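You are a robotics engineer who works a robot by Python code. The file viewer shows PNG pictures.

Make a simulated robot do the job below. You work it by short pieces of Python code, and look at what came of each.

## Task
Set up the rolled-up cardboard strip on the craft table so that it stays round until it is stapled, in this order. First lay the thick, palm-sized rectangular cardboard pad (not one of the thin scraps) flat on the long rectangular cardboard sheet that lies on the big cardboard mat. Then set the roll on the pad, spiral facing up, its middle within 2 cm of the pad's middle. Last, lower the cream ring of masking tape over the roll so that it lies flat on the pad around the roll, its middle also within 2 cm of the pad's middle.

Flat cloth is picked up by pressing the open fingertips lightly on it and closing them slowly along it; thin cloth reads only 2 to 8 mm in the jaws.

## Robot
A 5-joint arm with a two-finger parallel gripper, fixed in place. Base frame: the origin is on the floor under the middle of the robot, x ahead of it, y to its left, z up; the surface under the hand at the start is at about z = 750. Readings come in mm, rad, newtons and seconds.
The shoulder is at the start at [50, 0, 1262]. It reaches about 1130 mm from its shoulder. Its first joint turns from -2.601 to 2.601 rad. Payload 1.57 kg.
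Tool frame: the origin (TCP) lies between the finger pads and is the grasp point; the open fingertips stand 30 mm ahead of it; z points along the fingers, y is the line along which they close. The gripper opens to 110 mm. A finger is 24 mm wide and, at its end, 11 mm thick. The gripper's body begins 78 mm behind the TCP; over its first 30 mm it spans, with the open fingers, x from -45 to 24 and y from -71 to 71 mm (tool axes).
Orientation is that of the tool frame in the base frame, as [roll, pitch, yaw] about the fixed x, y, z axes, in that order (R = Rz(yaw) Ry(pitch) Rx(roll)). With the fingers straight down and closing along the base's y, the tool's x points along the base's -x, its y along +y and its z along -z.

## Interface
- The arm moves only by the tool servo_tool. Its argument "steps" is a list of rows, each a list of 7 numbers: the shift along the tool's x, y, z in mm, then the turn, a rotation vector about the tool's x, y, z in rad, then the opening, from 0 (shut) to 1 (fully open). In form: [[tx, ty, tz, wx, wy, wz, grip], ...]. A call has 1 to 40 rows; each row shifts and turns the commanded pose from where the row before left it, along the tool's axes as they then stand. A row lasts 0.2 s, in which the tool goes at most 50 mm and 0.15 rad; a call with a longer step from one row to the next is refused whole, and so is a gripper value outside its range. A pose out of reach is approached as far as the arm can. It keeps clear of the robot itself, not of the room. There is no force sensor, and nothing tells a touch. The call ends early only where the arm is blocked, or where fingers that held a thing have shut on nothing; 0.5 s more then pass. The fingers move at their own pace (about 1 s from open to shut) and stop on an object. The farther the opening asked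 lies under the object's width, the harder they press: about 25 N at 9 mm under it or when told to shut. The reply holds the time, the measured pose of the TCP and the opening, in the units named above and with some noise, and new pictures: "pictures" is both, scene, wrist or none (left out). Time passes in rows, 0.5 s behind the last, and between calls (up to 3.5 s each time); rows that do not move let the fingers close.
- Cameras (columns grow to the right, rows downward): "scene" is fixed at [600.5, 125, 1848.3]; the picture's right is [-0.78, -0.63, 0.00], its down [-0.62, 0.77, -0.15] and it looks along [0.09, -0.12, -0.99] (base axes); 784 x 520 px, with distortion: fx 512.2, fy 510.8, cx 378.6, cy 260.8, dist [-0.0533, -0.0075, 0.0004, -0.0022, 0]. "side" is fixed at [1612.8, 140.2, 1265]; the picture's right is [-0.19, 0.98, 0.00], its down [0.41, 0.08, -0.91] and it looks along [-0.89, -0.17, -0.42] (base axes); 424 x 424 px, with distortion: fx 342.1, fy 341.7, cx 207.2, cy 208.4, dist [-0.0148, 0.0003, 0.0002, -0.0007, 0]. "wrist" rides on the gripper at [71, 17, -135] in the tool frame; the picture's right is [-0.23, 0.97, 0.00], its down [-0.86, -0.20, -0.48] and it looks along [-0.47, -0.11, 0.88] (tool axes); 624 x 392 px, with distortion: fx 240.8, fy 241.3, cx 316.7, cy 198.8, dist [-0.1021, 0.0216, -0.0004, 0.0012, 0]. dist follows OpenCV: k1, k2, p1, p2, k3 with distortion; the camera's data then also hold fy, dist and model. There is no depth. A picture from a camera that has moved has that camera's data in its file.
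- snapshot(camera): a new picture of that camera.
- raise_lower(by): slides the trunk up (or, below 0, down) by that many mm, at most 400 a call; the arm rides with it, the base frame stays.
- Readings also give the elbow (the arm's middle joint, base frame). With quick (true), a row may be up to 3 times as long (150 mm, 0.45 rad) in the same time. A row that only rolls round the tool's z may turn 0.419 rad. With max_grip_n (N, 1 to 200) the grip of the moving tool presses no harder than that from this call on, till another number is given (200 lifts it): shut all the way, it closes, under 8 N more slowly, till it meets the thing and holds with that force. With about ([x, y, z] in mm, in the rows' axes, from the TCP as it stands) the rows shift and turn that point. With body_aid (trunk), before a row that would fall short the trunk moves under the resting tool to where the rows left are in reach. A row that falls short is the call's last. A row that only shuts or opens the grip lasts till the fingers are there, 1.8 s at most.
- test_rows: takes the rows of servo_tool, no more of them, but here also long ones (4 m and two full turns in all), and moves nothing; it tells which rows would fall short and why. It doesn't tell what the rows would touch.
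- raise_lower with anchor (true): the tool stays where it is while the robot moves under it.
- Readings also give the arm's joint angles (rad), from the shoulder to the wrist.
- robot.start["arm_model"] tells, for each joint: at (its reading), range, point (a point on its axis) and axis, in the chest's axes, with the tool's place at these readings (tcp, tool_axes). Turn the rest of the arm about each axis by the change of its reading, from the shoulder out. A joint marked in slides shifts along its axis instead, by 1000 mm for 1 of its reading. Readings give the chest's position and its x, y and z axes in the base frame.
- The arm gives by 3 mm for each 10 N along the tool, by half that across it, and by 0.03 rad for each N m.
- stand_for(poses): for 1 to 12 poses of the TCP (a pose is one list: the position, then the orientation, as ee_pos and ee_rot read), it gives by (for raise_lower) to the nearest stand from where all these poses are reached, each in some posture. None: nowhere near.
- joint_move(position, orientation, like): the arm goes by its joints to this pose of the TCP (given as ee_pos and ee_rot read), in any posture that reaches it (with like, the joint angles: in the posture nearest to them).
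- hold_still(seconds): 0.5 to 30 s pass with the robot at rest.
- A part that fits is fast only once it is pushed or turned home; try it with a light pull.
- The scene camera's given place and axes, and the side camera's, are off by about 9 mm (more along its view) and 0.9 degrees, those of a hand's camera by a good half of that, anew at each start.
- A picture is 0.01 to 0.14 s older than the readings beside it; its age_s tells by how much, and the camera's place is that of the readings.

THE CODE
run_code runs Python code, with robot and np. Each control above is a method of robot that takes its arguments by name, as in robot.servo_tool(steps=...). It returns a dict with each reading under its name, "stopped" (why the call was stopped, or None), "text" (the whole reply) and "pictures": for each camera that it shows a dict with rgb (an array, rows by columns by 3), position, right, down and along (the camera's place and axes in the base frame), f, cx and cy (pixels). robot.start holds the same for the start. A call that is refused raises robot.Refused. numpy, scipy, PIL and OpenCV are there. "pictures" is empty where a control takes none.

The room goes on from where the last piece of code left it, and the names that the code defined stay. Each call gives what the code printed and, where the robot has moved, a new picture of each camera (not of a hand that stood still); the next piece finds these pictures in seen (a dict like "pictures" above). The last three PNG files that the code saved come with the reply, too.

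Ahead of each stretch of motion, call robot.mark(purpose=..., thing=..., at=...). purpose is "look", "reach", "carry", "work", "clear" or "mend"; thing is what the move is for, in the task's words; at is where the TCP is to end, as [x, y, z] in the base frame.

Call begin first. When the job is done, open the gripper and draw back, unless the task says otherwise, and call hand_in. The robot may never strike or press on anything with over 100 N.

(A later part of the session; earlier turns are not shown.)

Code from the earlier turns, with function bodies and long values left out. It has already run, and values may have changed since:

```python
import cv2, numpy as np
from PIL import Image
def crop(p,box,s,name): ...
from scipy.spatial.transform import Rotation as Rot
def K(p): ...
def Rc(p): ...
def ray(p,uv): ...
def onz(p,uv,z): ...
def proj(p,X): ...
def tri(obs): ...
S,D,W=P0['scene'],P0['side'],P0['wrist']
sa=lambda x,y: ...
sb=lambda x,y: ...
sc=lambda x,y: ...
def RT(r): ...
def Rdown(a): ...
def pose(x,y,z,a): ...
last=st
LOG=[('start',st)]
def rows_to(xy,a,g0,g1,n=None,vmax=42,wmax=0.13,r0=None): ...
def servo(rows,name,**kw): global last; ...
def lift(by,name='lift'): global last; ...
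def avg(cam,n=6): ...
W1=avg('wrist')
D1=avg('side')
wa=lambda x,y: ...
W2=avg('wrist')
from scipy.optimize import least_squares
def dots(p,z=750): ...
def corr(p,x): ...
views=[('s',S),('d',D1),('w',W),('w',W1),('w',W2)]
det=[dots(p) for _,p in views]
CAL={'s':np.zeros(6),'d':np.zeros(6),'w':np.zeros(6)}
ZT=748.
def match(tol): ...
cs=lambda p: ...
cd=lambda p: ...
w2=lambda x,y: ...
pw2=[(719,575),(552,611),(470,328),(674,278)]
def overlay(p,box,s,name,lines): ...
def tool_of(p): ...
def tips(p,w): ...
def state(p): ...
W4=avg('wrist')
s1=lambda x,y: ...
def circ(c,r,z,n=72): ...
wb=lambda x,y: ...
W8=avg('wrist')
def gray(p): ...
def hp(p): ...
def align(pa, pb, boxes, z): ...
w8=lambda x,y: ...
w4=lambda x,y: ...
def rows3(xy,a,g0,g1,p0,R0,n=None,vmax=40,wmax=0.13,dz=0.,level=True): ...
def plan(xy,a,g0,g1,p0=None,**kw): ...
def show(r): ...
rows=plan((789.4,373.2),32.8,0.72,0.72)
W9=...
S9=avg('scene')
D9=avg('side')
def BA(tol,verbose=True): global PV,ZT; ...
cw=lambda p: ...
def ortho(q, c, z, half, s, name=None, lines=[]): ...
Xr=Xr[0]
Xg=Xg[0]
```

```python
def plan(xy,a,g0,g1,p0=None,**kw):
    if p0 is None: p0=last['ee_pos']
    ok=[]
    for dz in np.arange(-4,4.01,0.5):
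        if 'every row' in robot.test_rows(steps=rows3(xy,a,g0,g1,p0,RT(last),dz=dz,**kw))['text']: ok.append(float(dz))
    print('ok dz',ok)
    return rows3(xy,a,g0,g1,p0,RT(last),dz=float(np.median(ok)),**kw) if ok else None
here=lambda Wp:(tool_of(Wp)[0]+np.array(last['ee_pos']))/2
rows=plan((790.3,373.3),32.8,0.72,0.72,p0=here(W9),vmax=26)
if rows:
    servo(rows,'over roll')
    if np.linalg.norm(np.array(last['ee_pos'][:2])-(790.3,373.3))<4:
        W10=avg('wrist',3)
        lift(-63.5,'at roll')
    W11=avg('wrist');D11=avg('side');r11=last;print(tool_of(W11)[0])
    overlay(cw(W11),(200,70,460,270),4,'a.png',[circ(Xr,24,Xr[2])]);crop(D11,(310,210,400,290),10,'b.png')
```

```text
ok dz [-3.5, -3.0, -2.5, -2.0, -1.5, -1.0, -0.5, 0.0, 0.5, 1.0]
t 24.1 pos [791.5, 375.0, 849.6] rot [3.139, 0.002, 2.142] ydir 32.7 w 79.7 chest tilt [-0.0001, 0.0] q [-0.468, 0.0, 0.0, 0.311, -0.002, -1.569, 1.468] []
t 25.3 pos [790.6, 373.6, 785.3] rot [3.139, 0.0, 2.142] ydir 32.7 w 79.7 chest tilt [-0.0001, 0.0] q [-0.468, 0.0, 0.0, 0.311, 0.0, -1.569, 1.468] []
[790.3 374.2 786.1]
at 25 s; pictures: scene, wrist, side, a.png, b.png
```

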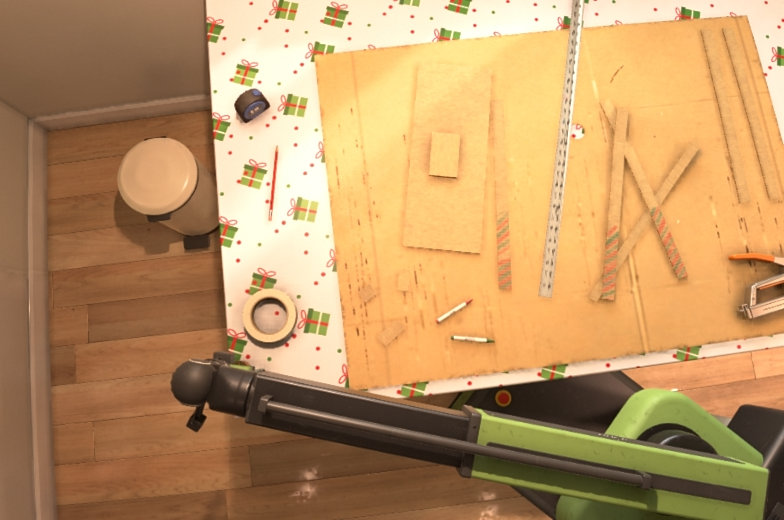

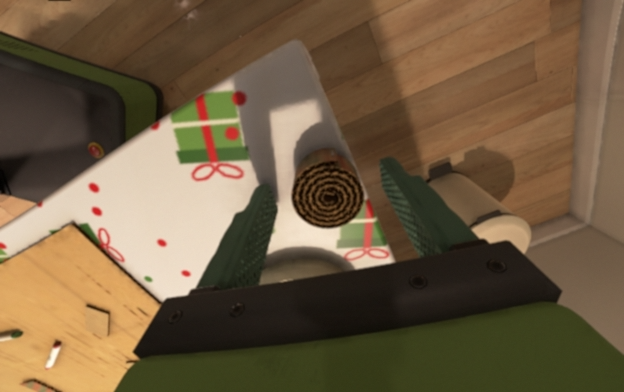

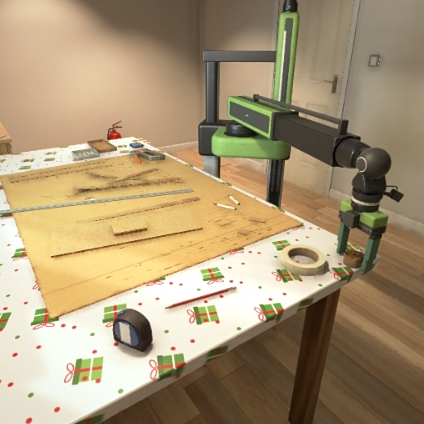

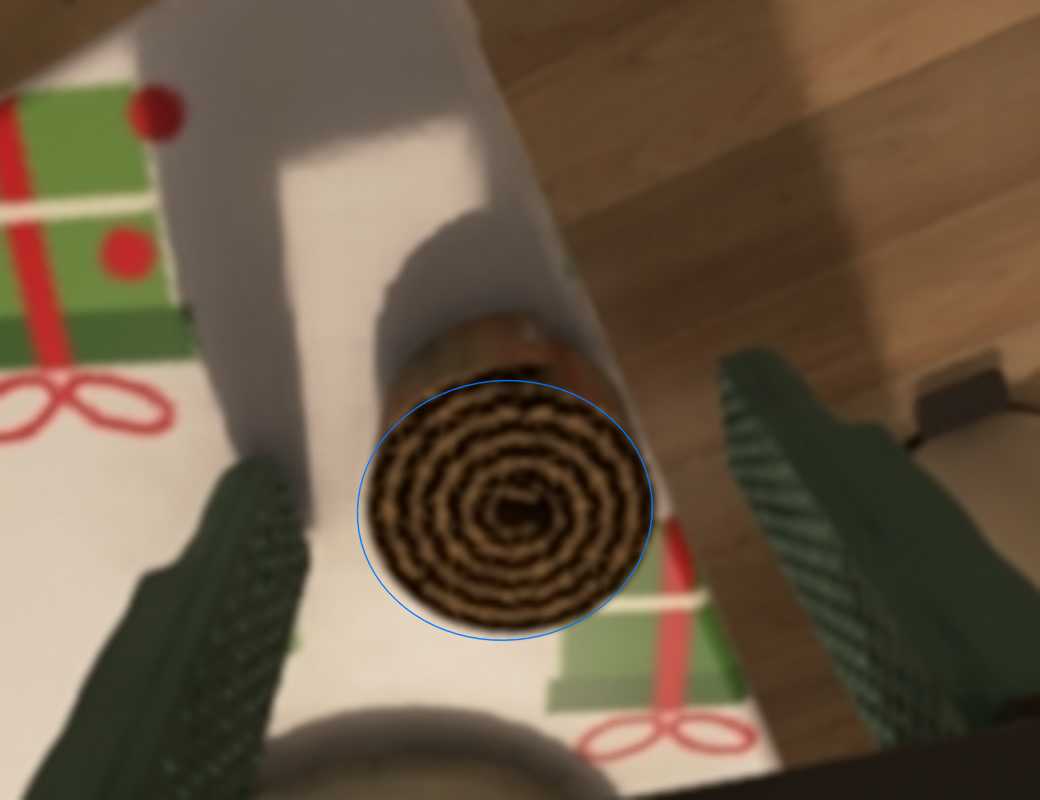

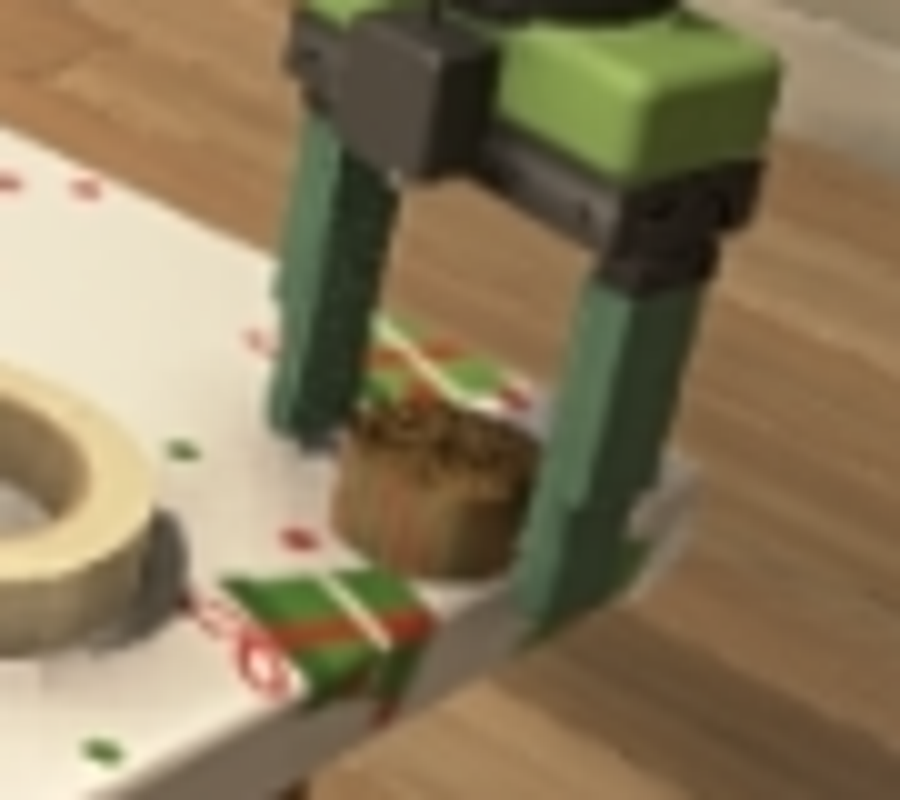

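```python
servo([[0,0,0,0,0,0,0]],'grip roll',max_grip_n=10)
if 42<last['gripper_width']<52:
    robot.mark(purpose='carry',thing='cardboard roll',at=[742,-270,806])
    lift(62,'roll up')
W12=avg('wrist');r12=last;print(tool_of(W12)[0])
crop(W12,(200,70,460,270),4,'a.png')
crop(S9,(415,120,475,190),14,'b.png')
crop(D9,(95,205,165,245),16,'c.png')
```

```text
t 27.3 pos [790.4, 373.6, 785.3] rot [-3.141, 0.0, 2.142] ydir 32.7 w 47.4 chest tilt [-0.0001, 0.0] q [-0.468, 0.0, 0.0, 0.311, -0.002, -1.573, 1.468] []
t 28.6 pos [791.6, 374.6, 847.0] rot [-3.141, 0.0, 2.142] ydir 32.7 w 47.4 chest tilt [0.0, 0.0001] q [-0.468, 0.0, 0.0, 0.311, 0.0, -1.574, 1.468] []
[789.2 374.3 847.8]
at 29 s; pictures: scene, wrist, side, a.png, b.png, c.png
```

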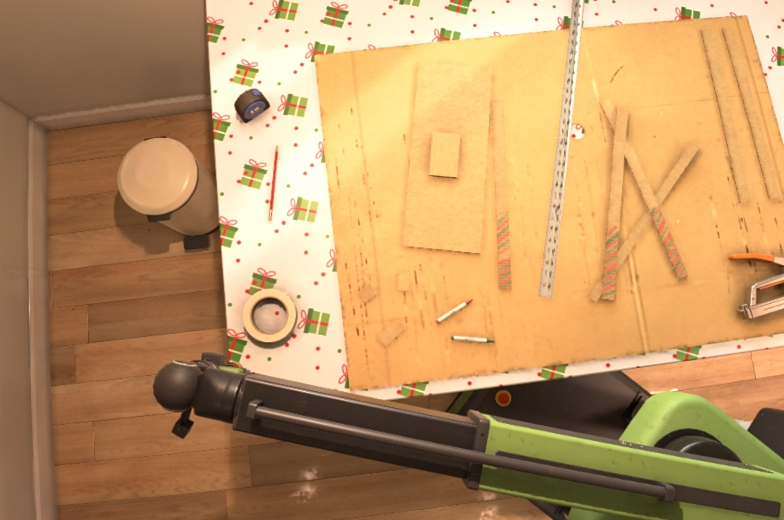

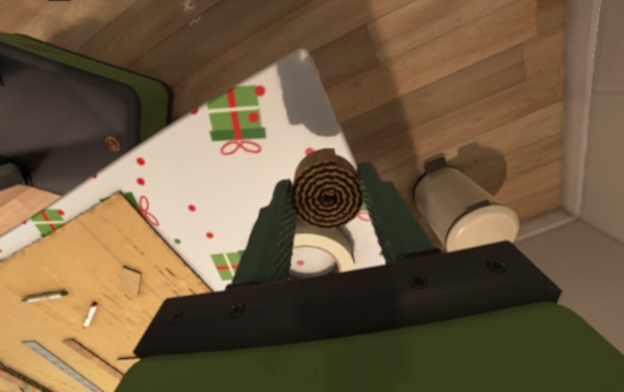

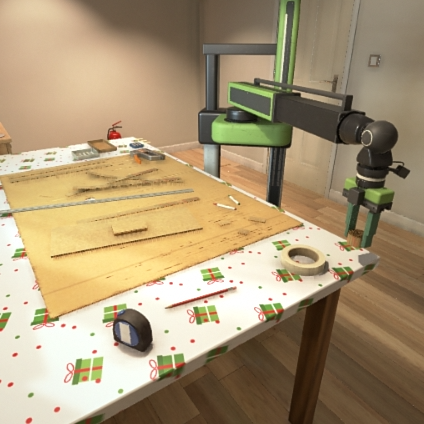

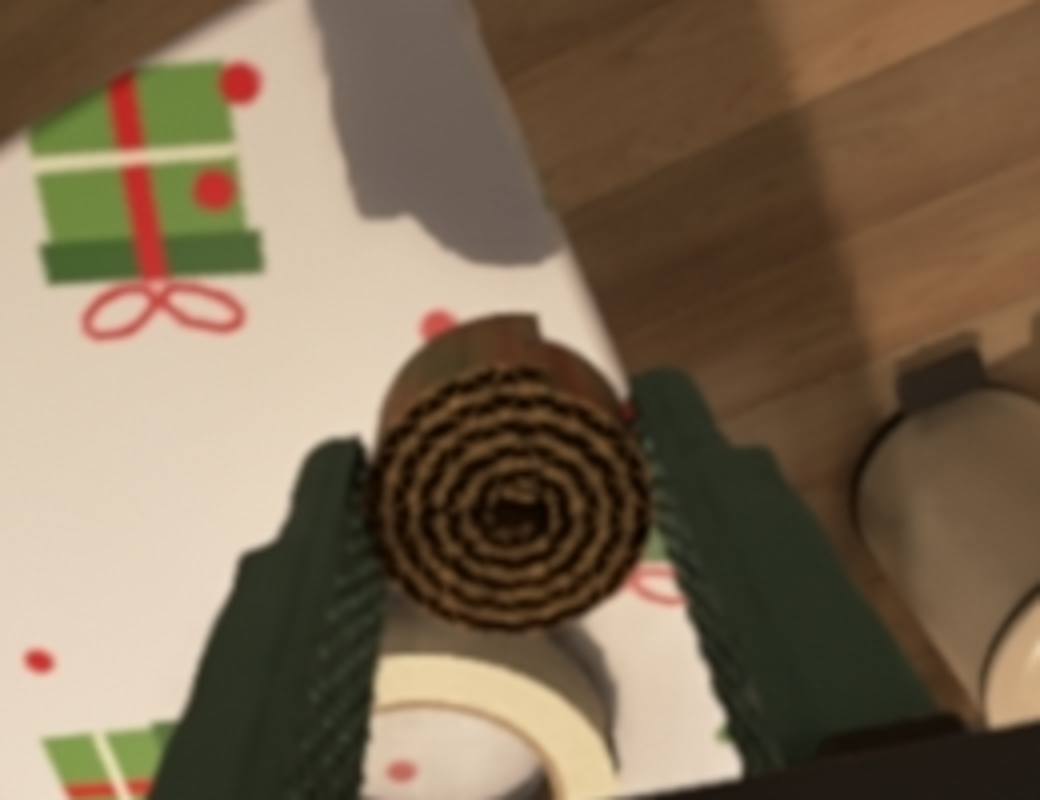

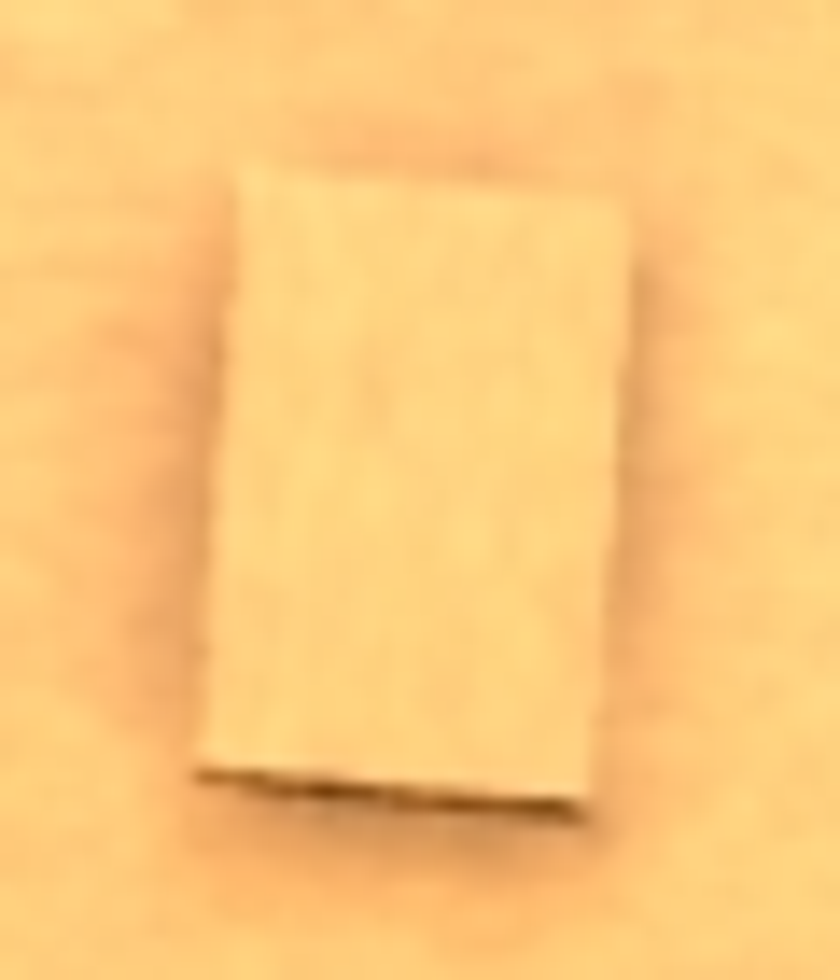

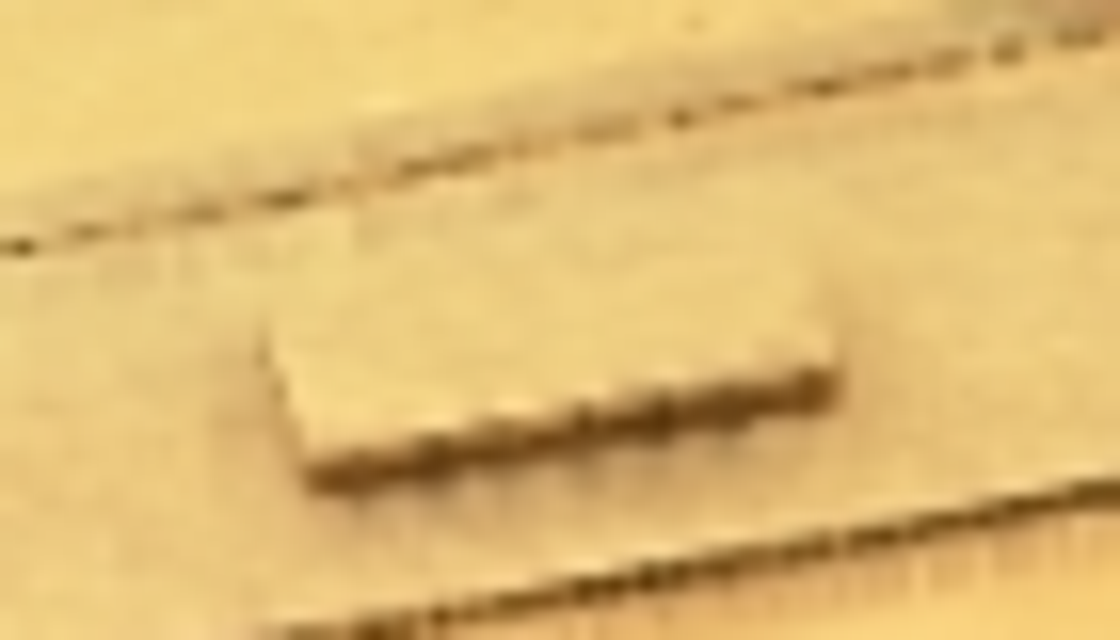

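```python
s9=lambda x,y:(415+(x+.5)/14-.5,120+(y+.5)/14-.5);d9=lambda x,y:(95+(x+.5)/16-.5,205+(y+.5)/16-.5)
print(tri([(cs(S9),s9(238,166)),(cd(D9),d9(306,456)),(cw(W8),w8(682,655))]))
print(tri([(cs(S9),s9(197,763)),(cd(D9),d9(840,362)),(cw(W8),w8(596,139))]))
for z in (767,769,771):
    Q=np.array([onz(cw(W8),w8(*a),z) for a in [(682,655),(381,721),(235,228),(596,139)]]);print(z,Q.mean(0),np.linalg.norm(Q-np.roll(Q,1,0),axis=1))
PADS=np.array([onz(cs(S9),s9(*a),768) for a in [(238,166),(636,194),(592,797),(197,763)]]);print(PADS.mean(0))
PAD=np.array([onz(cw(W8),w8(*a),768.5) for a in [(682,655),(381,721),(235,228),(596,139)]])
off=np.array([791.7,374.7])-np.array([790.4,373.9])
tgt=PAD.mean(0)[:2]-off;print(tgt)
rows=plan(tgt,32.8,0,0,p0=here(W12))
if rows:
    robot.mark(purpose='carry',thing='cardboard roll',at=[float(tgt[0]),float(tgt[1]),805])
    servo(rows,'roll over pad')
    W13=avg('wrist');r13=last;print(tool_of(W13)[0])
    overlay(cw(W13),(200,70,460,270),4,'a.png',[PAD,circ(here(W13)[:2]+off,24,768.5)])
```

```text
(array([ 796. , -292.6,  771.4]), [0.22212116687734304, 0.04732692781433338, 0.24913947743207737])
(array([ 741.9, -209.9,  770.9]), [0.5125052358742844, 0.19831849711234953, 0.6302226518282936])
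767 [ 744.2 -269.5  767. ] [100.1  62.9 101.2  62.2]
769 [ 743.9 -268.8  769. ] [ 99.2  62.3 100.2  61.7]
771 [ 743.6 -268.2  771. ] [98.2 61.7 99.2 61.1]
[ 743.1 -269.8  768. ]
[ 742.7 -269.8]
ok dz [-2.5, -2.0, -1.5, -1.0, -0.5, 0.0, 0.5]
t 31.6 pos [765.9, 3.7, 848.6] rot [-3.138, -0.001, 2.141] ydir 32.7 w 47.4 chest tilt [-0.0001, -0.0001] q [-0.007, 0.0, 0.0, 0.197, -0.002, -1.573, 1.005] ["out of reach, approached as far as the arm can: row 12 (row 12: the arm can't take that pose from this posture; short by 10.0 mm and 0.0 rad)"]
[766.    4.7 847.4]
at 32 s; pictures: scene, wrist, side, a.png
```

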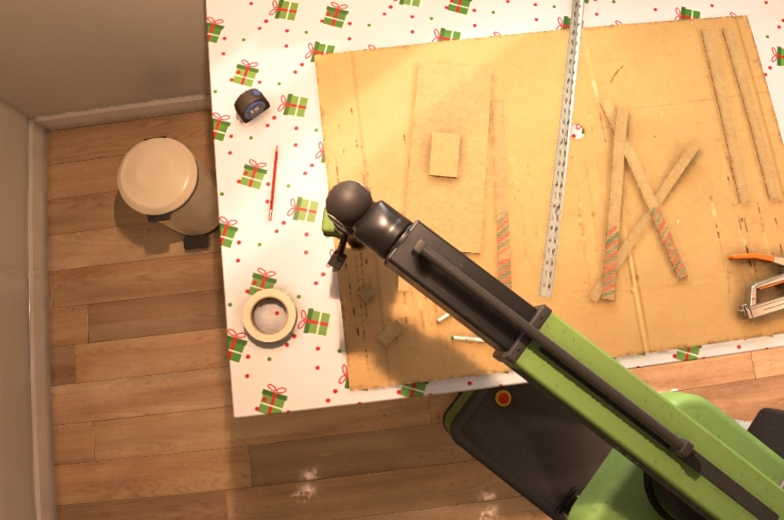

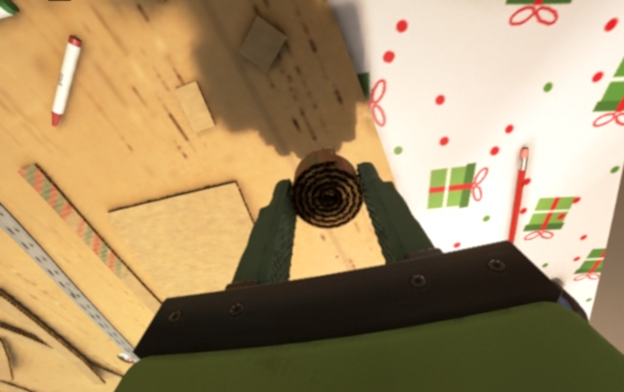

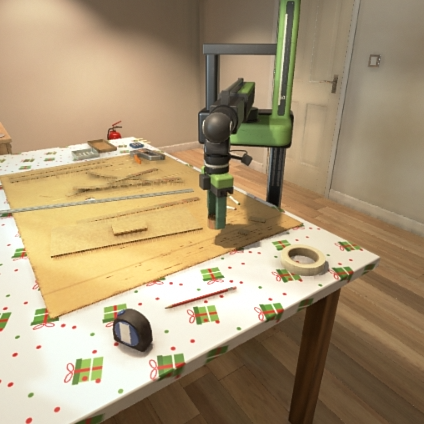

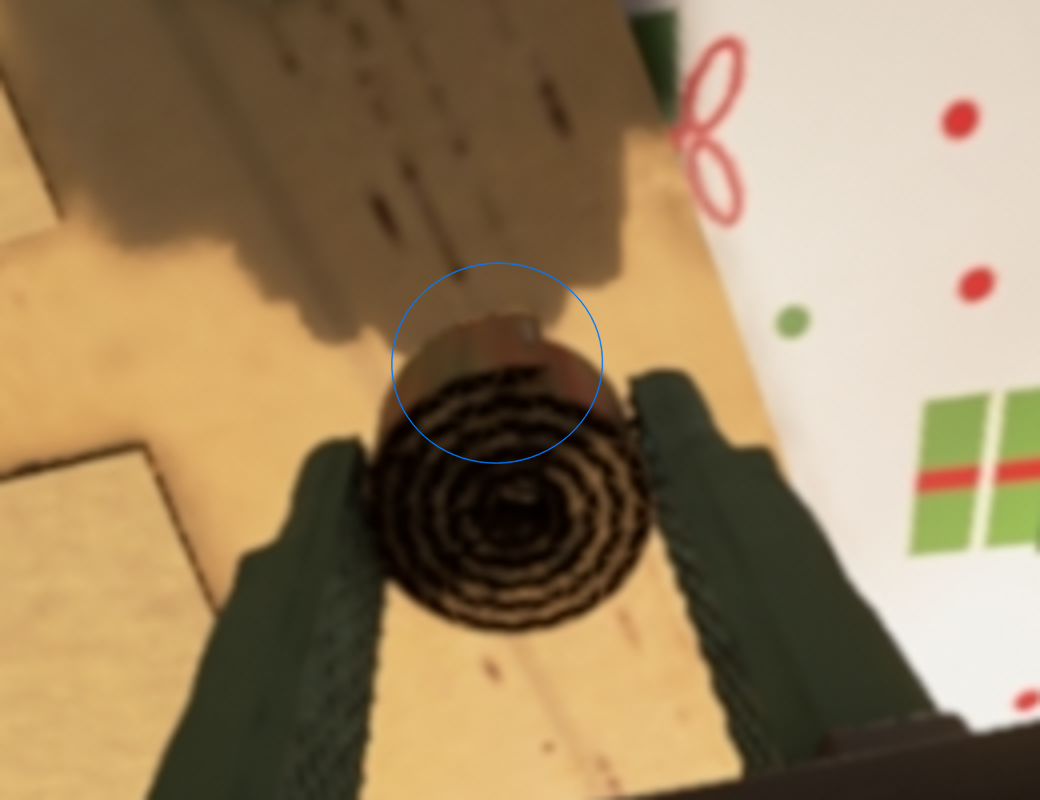

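```python
def jmove(x,y,z,a,name):
    global last
    q1=-np.arctan2(y,x-50.1); like=[float(q1),0,0,float((np.hypot(x-50.1,y)-520)/1000),0,-1.5708,float(np.radians(90-a)-q1)]
    p_=[float(v) for v in pose(x,y,z,a)]
    last=robot.joint_move(position=p_[:3],orientation=p_[3:],like=like); LOG.append((name,last)); show(last); return last
try:
    jmove(tgt[0],tgt[1],848.0,32.8,'roll over pad')
    W13=avg('wrist');r13=last;print(tool_of(W13)[0])
    overlay(cw(W13),(200,70,460,270),4,'a.png',[PAD,circ(here(W13)[:2]+off,24,768.5)])
except robot.Refused as e: print('refused',e)
```

```text
t 33.3 pos [742.6, -268.4, 848.9] rot [-3.14, -0.001, 2.141] ydir 32.7 w 47.4 chest tilt [-0.0001, 0.0] q [0.37, 0.0, 0.0, 0.223, -0.002, -1.573, 0.628] []
[ 741.7 -269.2  847.4]
at 33 s; pictures: scene, wrist, side, a.png
```

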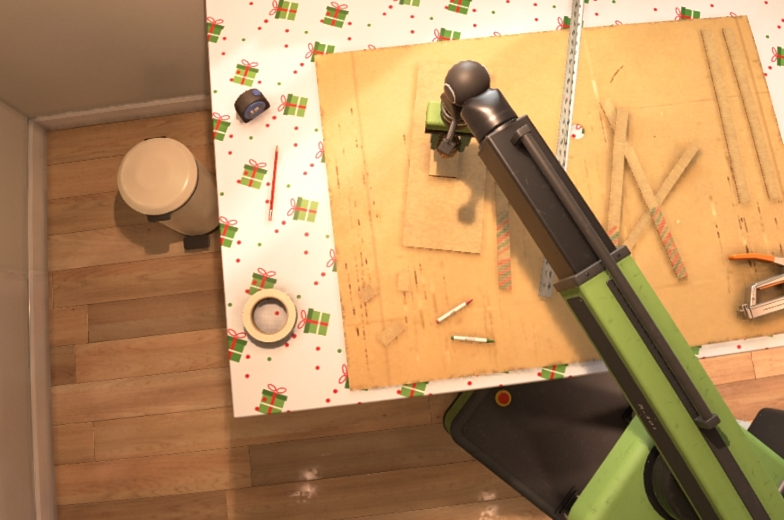

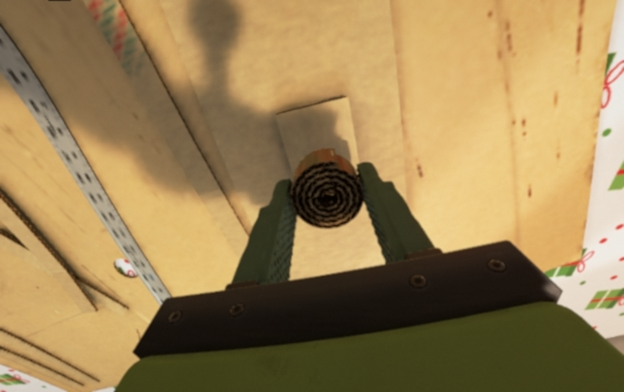

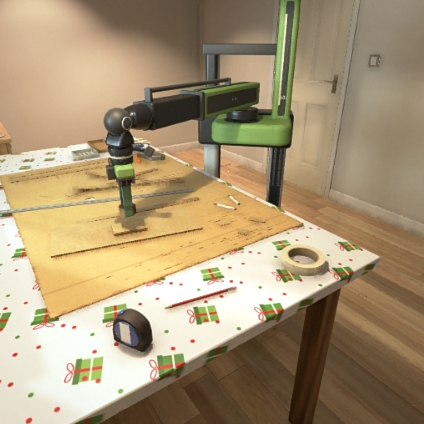

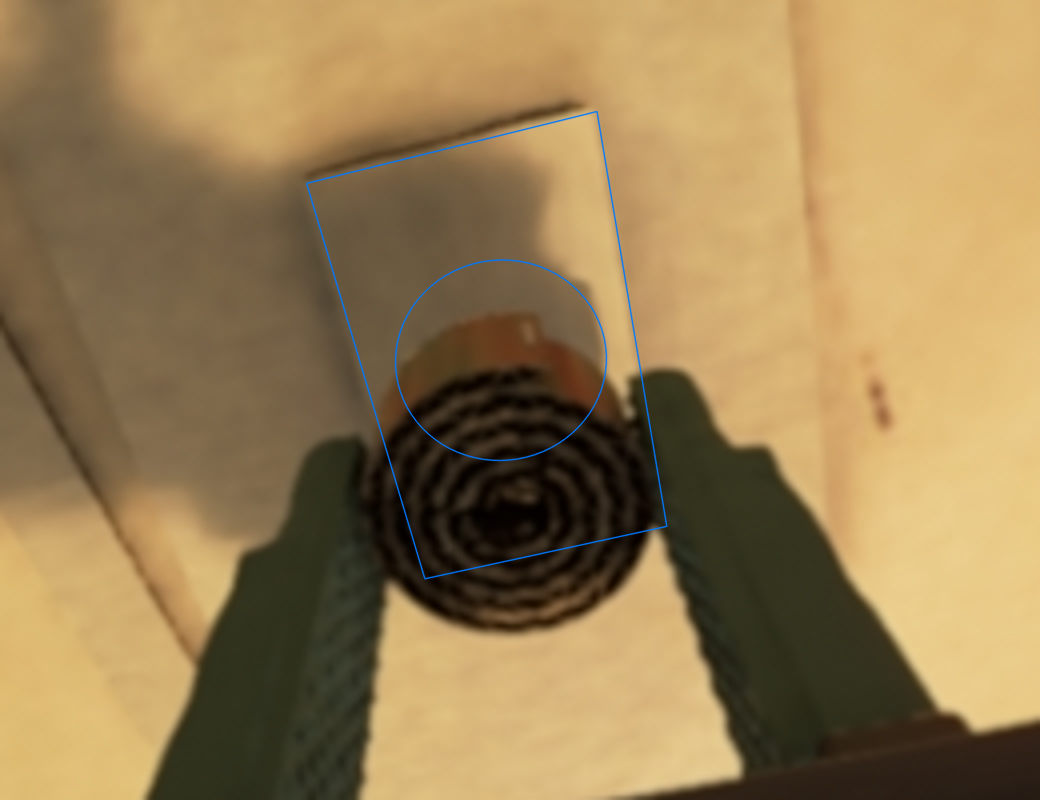

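```python
lift(-41.7,'roll down')
W14=avg('wrist');D14=avg('side');r14=last;print(tool_of(W14)[0])
overlay(cw(W14),(200,70,460,270),4,'a.png',[PAD]);crop(D14,(95,195,165,245),16,'b.png')
```

```text
t 34.3 pos [741.2, -270.7, 806.9] rot [3.141, 0.002, 2.141] ydir 32.7 w 47.4 chest tilt [-0.0009, 0.0002] q [0.372, 0.0, 0.0, 0.223, -0.002, -1.571, 0.628] []
[ 740.2 -271.1  807.1]
at 34 s; pictures: scene, wrist, side, a.png, b.png
```

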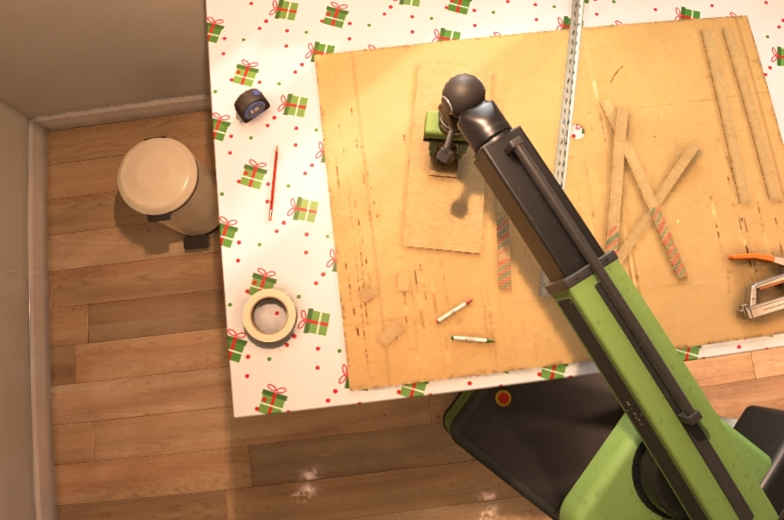

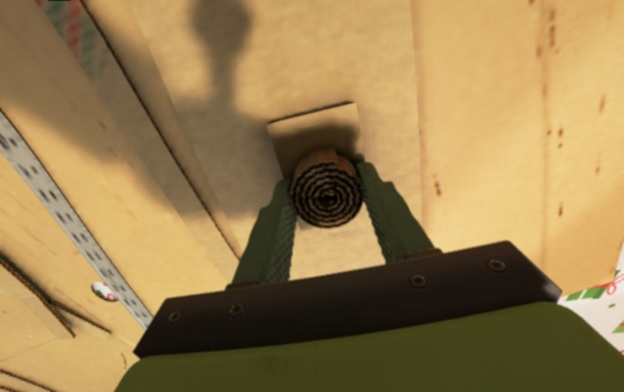

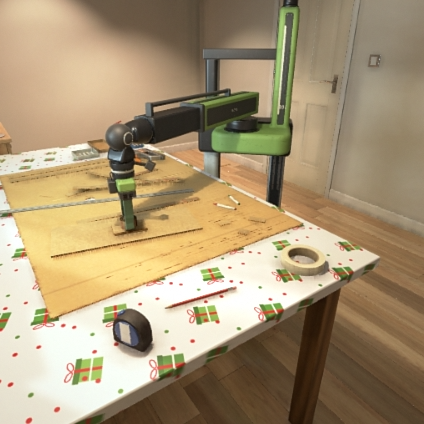

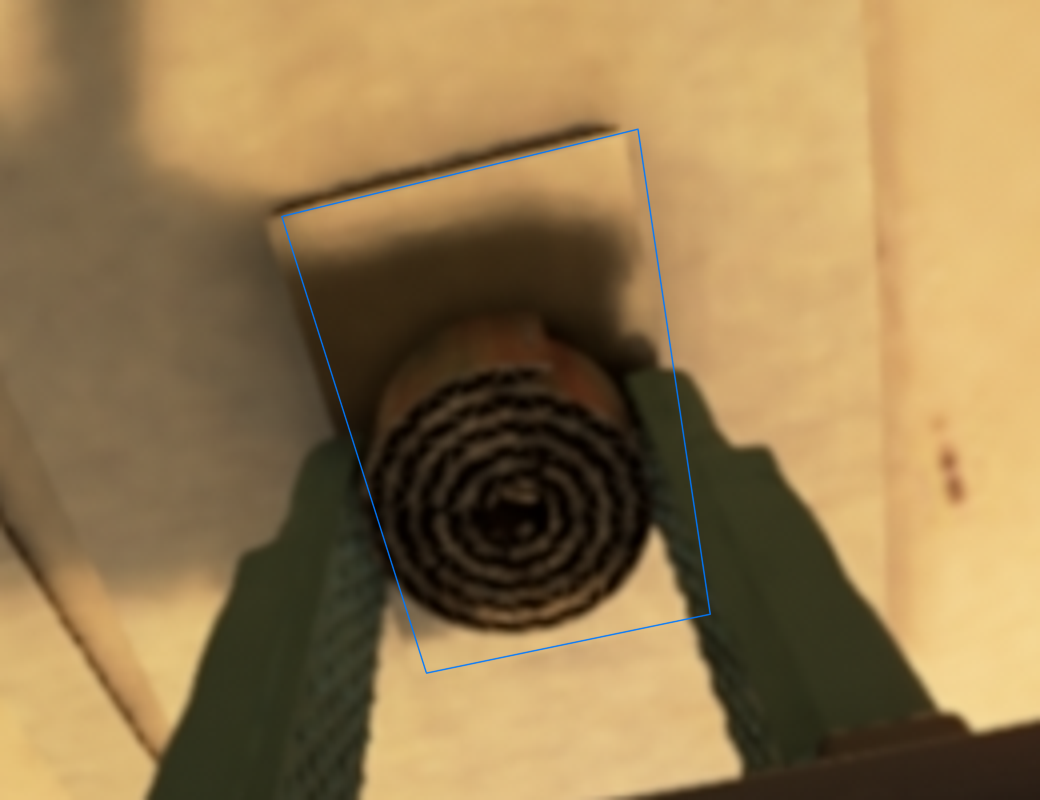

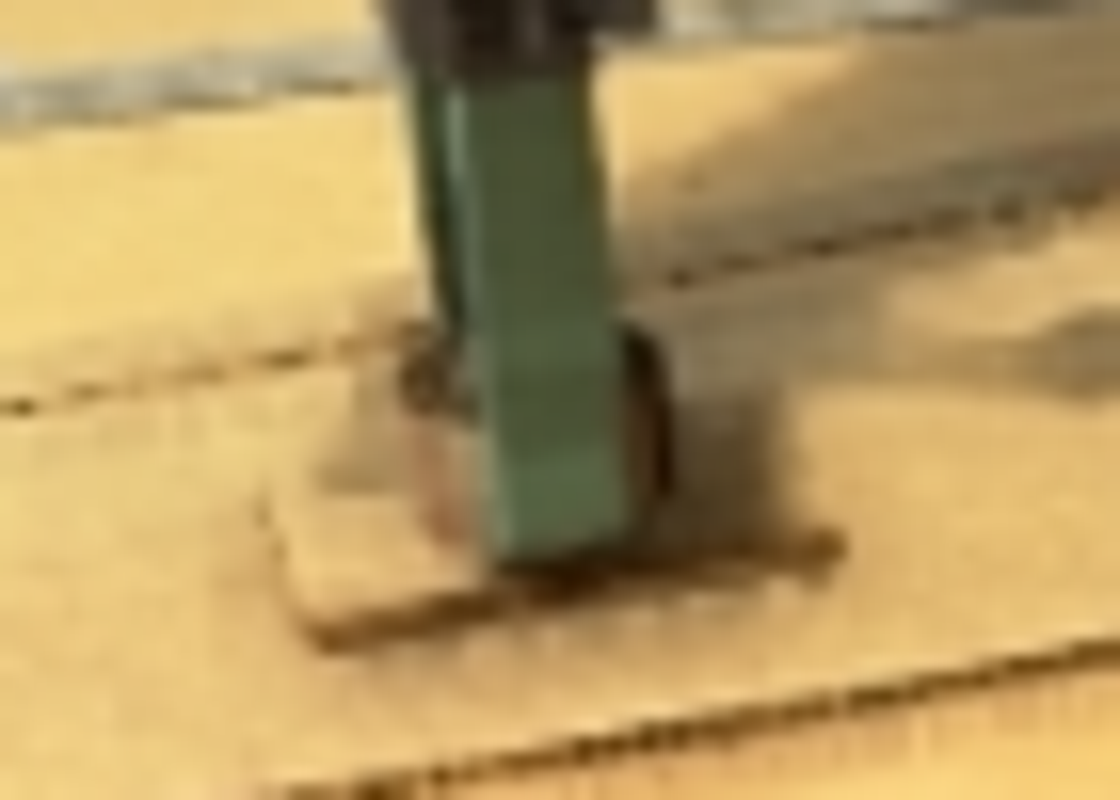

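```python
robot.mark(purpose='clear',thing='cardboard roll',at=[742,-270,856])
servo([[0,0,0,0,0,0,0.54]],'release roll')
if last['gripper_width']>53:
    lift(50,'clear roll')
W15=avg('wrist');D15=avg('side');r15=last;print(tool_of(W15)[0])
overlay(cw(W15),(200,70,460,270),4,'a.png',[PAD]);crop(D15,(95,195,165,245),16,'b.png')
```

```text
t 35.0 pos [741.4, -270.6, 806.6] rot [-3.14, 0.002, 2.141] ydir 32.7 w 59.4 chest tilt [0.0, 0.0] q [0.372, 0.0, 0.0, 0.223, -0.002, -1.571, 0.628] []
t 36.1 pos [741.7, -270.0, 855.5] rot [-3.14, 0.002, 2.141] ydir 32.7 w 59.4 chest tilt [-0.0001, 0.0] q [0.372, 0.0, 0.0, 0.223, -0.002, -1.571, 0.628] []
[ 741.2 -270.   856.6]
at 36 s; pictures: scene, wrist, side, a.png, b.png
```

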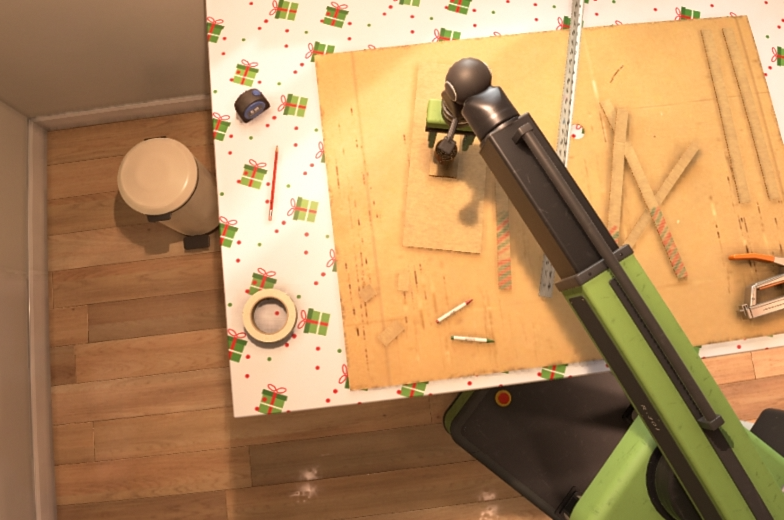

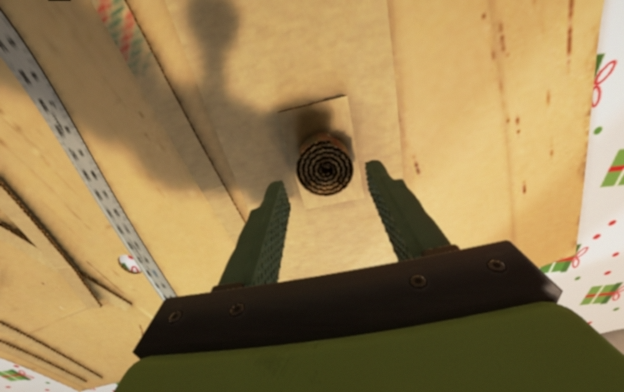

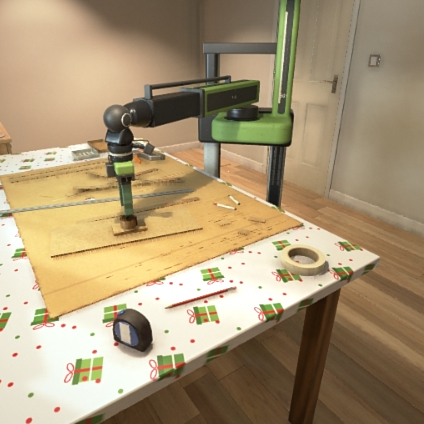

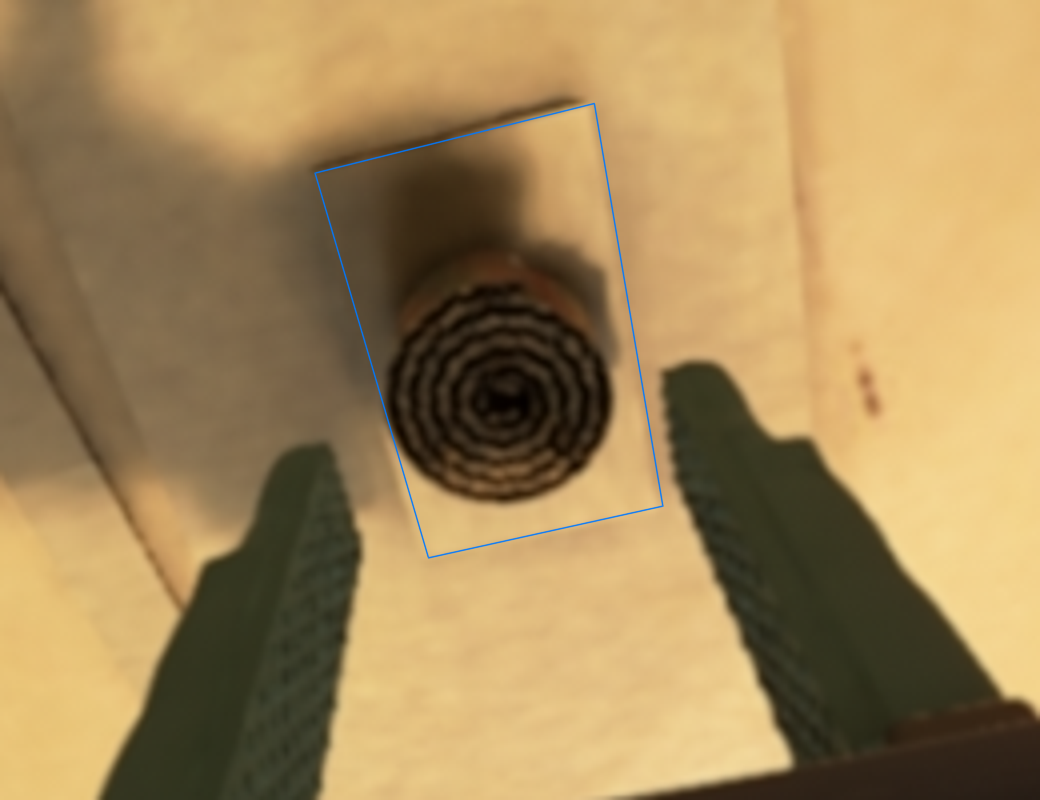

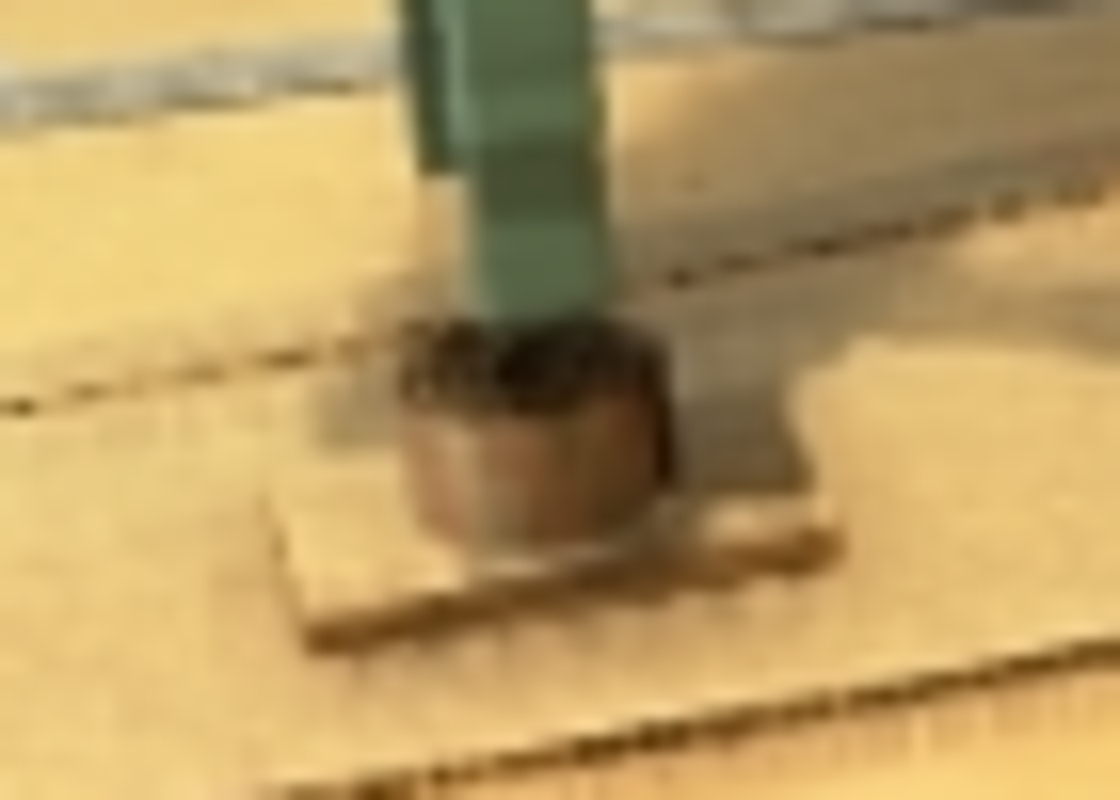

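```python
def intool(p):
    t,R=tool_of(p);q=dict(corr(p,CAL['w']));Rq=R.T@Rc(q);q['position']=R.T@(q['position']-t);q['right'],q['down'],q['along']=Rq.T;return q
qt=intool(W15);print(qt['position'])
for nm,pts in [('R',[(663,372),(705,361),(722,370),(750,410),(772,440),(810,438),(900,565),(1003,700)]),('L',[(330,445),(295,446),(278,460),(255,515),(240,550),(203,570),(150,700),(100,797)])]:
    for a in pts:
        d=ray(qt,w4(*a));o=qt['position'];print(nm,a,o+d*(10.5-o[0])/d[0])
PADZ=771
PAD=np.array([onz(cw(W8),w8(*a),PADZ) for a in [(682,655),(381,721),(235,228),(596,139)]])
RC=onz(cw(W15),w4(499,397),PADZ+28);print(RC,PAD.mean(0))
ortho(cw(W15),RC,PADZ+28,45,8,'a.png',[circ(RC,24,0)])
```

```text
[  74.6   11.7 -129.5]
R (663, 372) [10.5 31.9 28.5]
R (705, 361) [10.5 39.5 29.4]
R (722, 370) [10.5 41.2 23.9]
R (750, 410) [10.5 41.3  6.2]
R (772, 440) [10.5 41.5 -5.1]
R (810, 438) [10.5 46.4 -6.9]
R (900, 565) [ 10.5  45.9 -40.8]
R (1003, 700) [ 10.5  46.2 -64.1]
L (330, 445) [ 10.5 -28.4  28.3]
L (295, 446) [ 10.5 -35.6  31.5]
L (278, 460) [ 10.5 -38.   26.7]
L (255, 515) [ 10.5 -38.2   6.2]
L (240, 550) [ 10.5 -38.4  -4.8]
L (203, 570) [ 10.5 -43.4  -8.7]
L (150, 700) [ 10.5 -42.8 -38.9]
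L (100, 797) [ 10.5 -43.9 -55. ]
[ 742.  -268.6  799. ] [ 743.6 -268.2  771. ]
at 36 s; pictures: a.png
```

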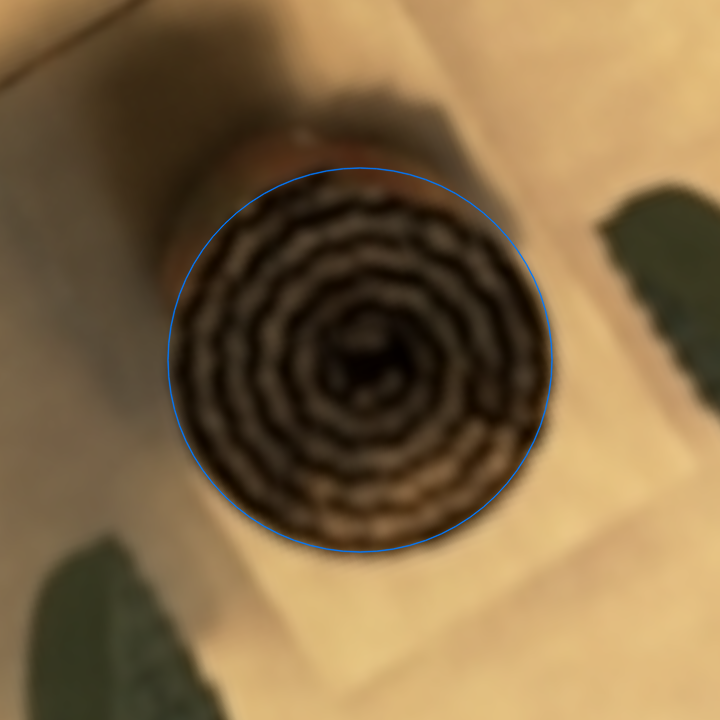

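```python
u=np.array([np.cos(np.radians(32.8)),np.sin(np.radians(32.8))])
RG=np.array([818.7,242.5]);g=RG-48.3*u
robot.mark(purpose='reach',thing='ring of masking tape',at=[float(g[0]),float(g[1]),785])
try:
    jmove(g[0],g[1],856.4,32.8,'over ring')
    W16=avg('wrist');S16=avg('scene');r16=last;print(tool_of(W16)[0])
    t,R=tool_of(W16)
    foot=[np.c_[T[:,:2]+1.7*u,[774]*4] for T in tips(W16,59.4)]
    overlay(cw(W16),(220,60,480,260),4,'a.png',[circ(RG,38,774),circ(RG,57,774)]+foot)
    crop(S16,(415,120,475,190),14,'b.png')
except robot.Refused as e: print('refused',e)
```

```text
t 38.4 pos [778.0, 216.5, 856.4] rot [-3.14, 0.004, 2.141] ydir 32.7 w 59.4 chest tilt [-0.0001, 0.0] q [-0.29, 0.0, 0.0, 0.239, -0.003, -1.571, 1.29] []
[777.3 217.  856.4]
at 38 s; pictures: scene, wrist, side, a.png, b.png
```

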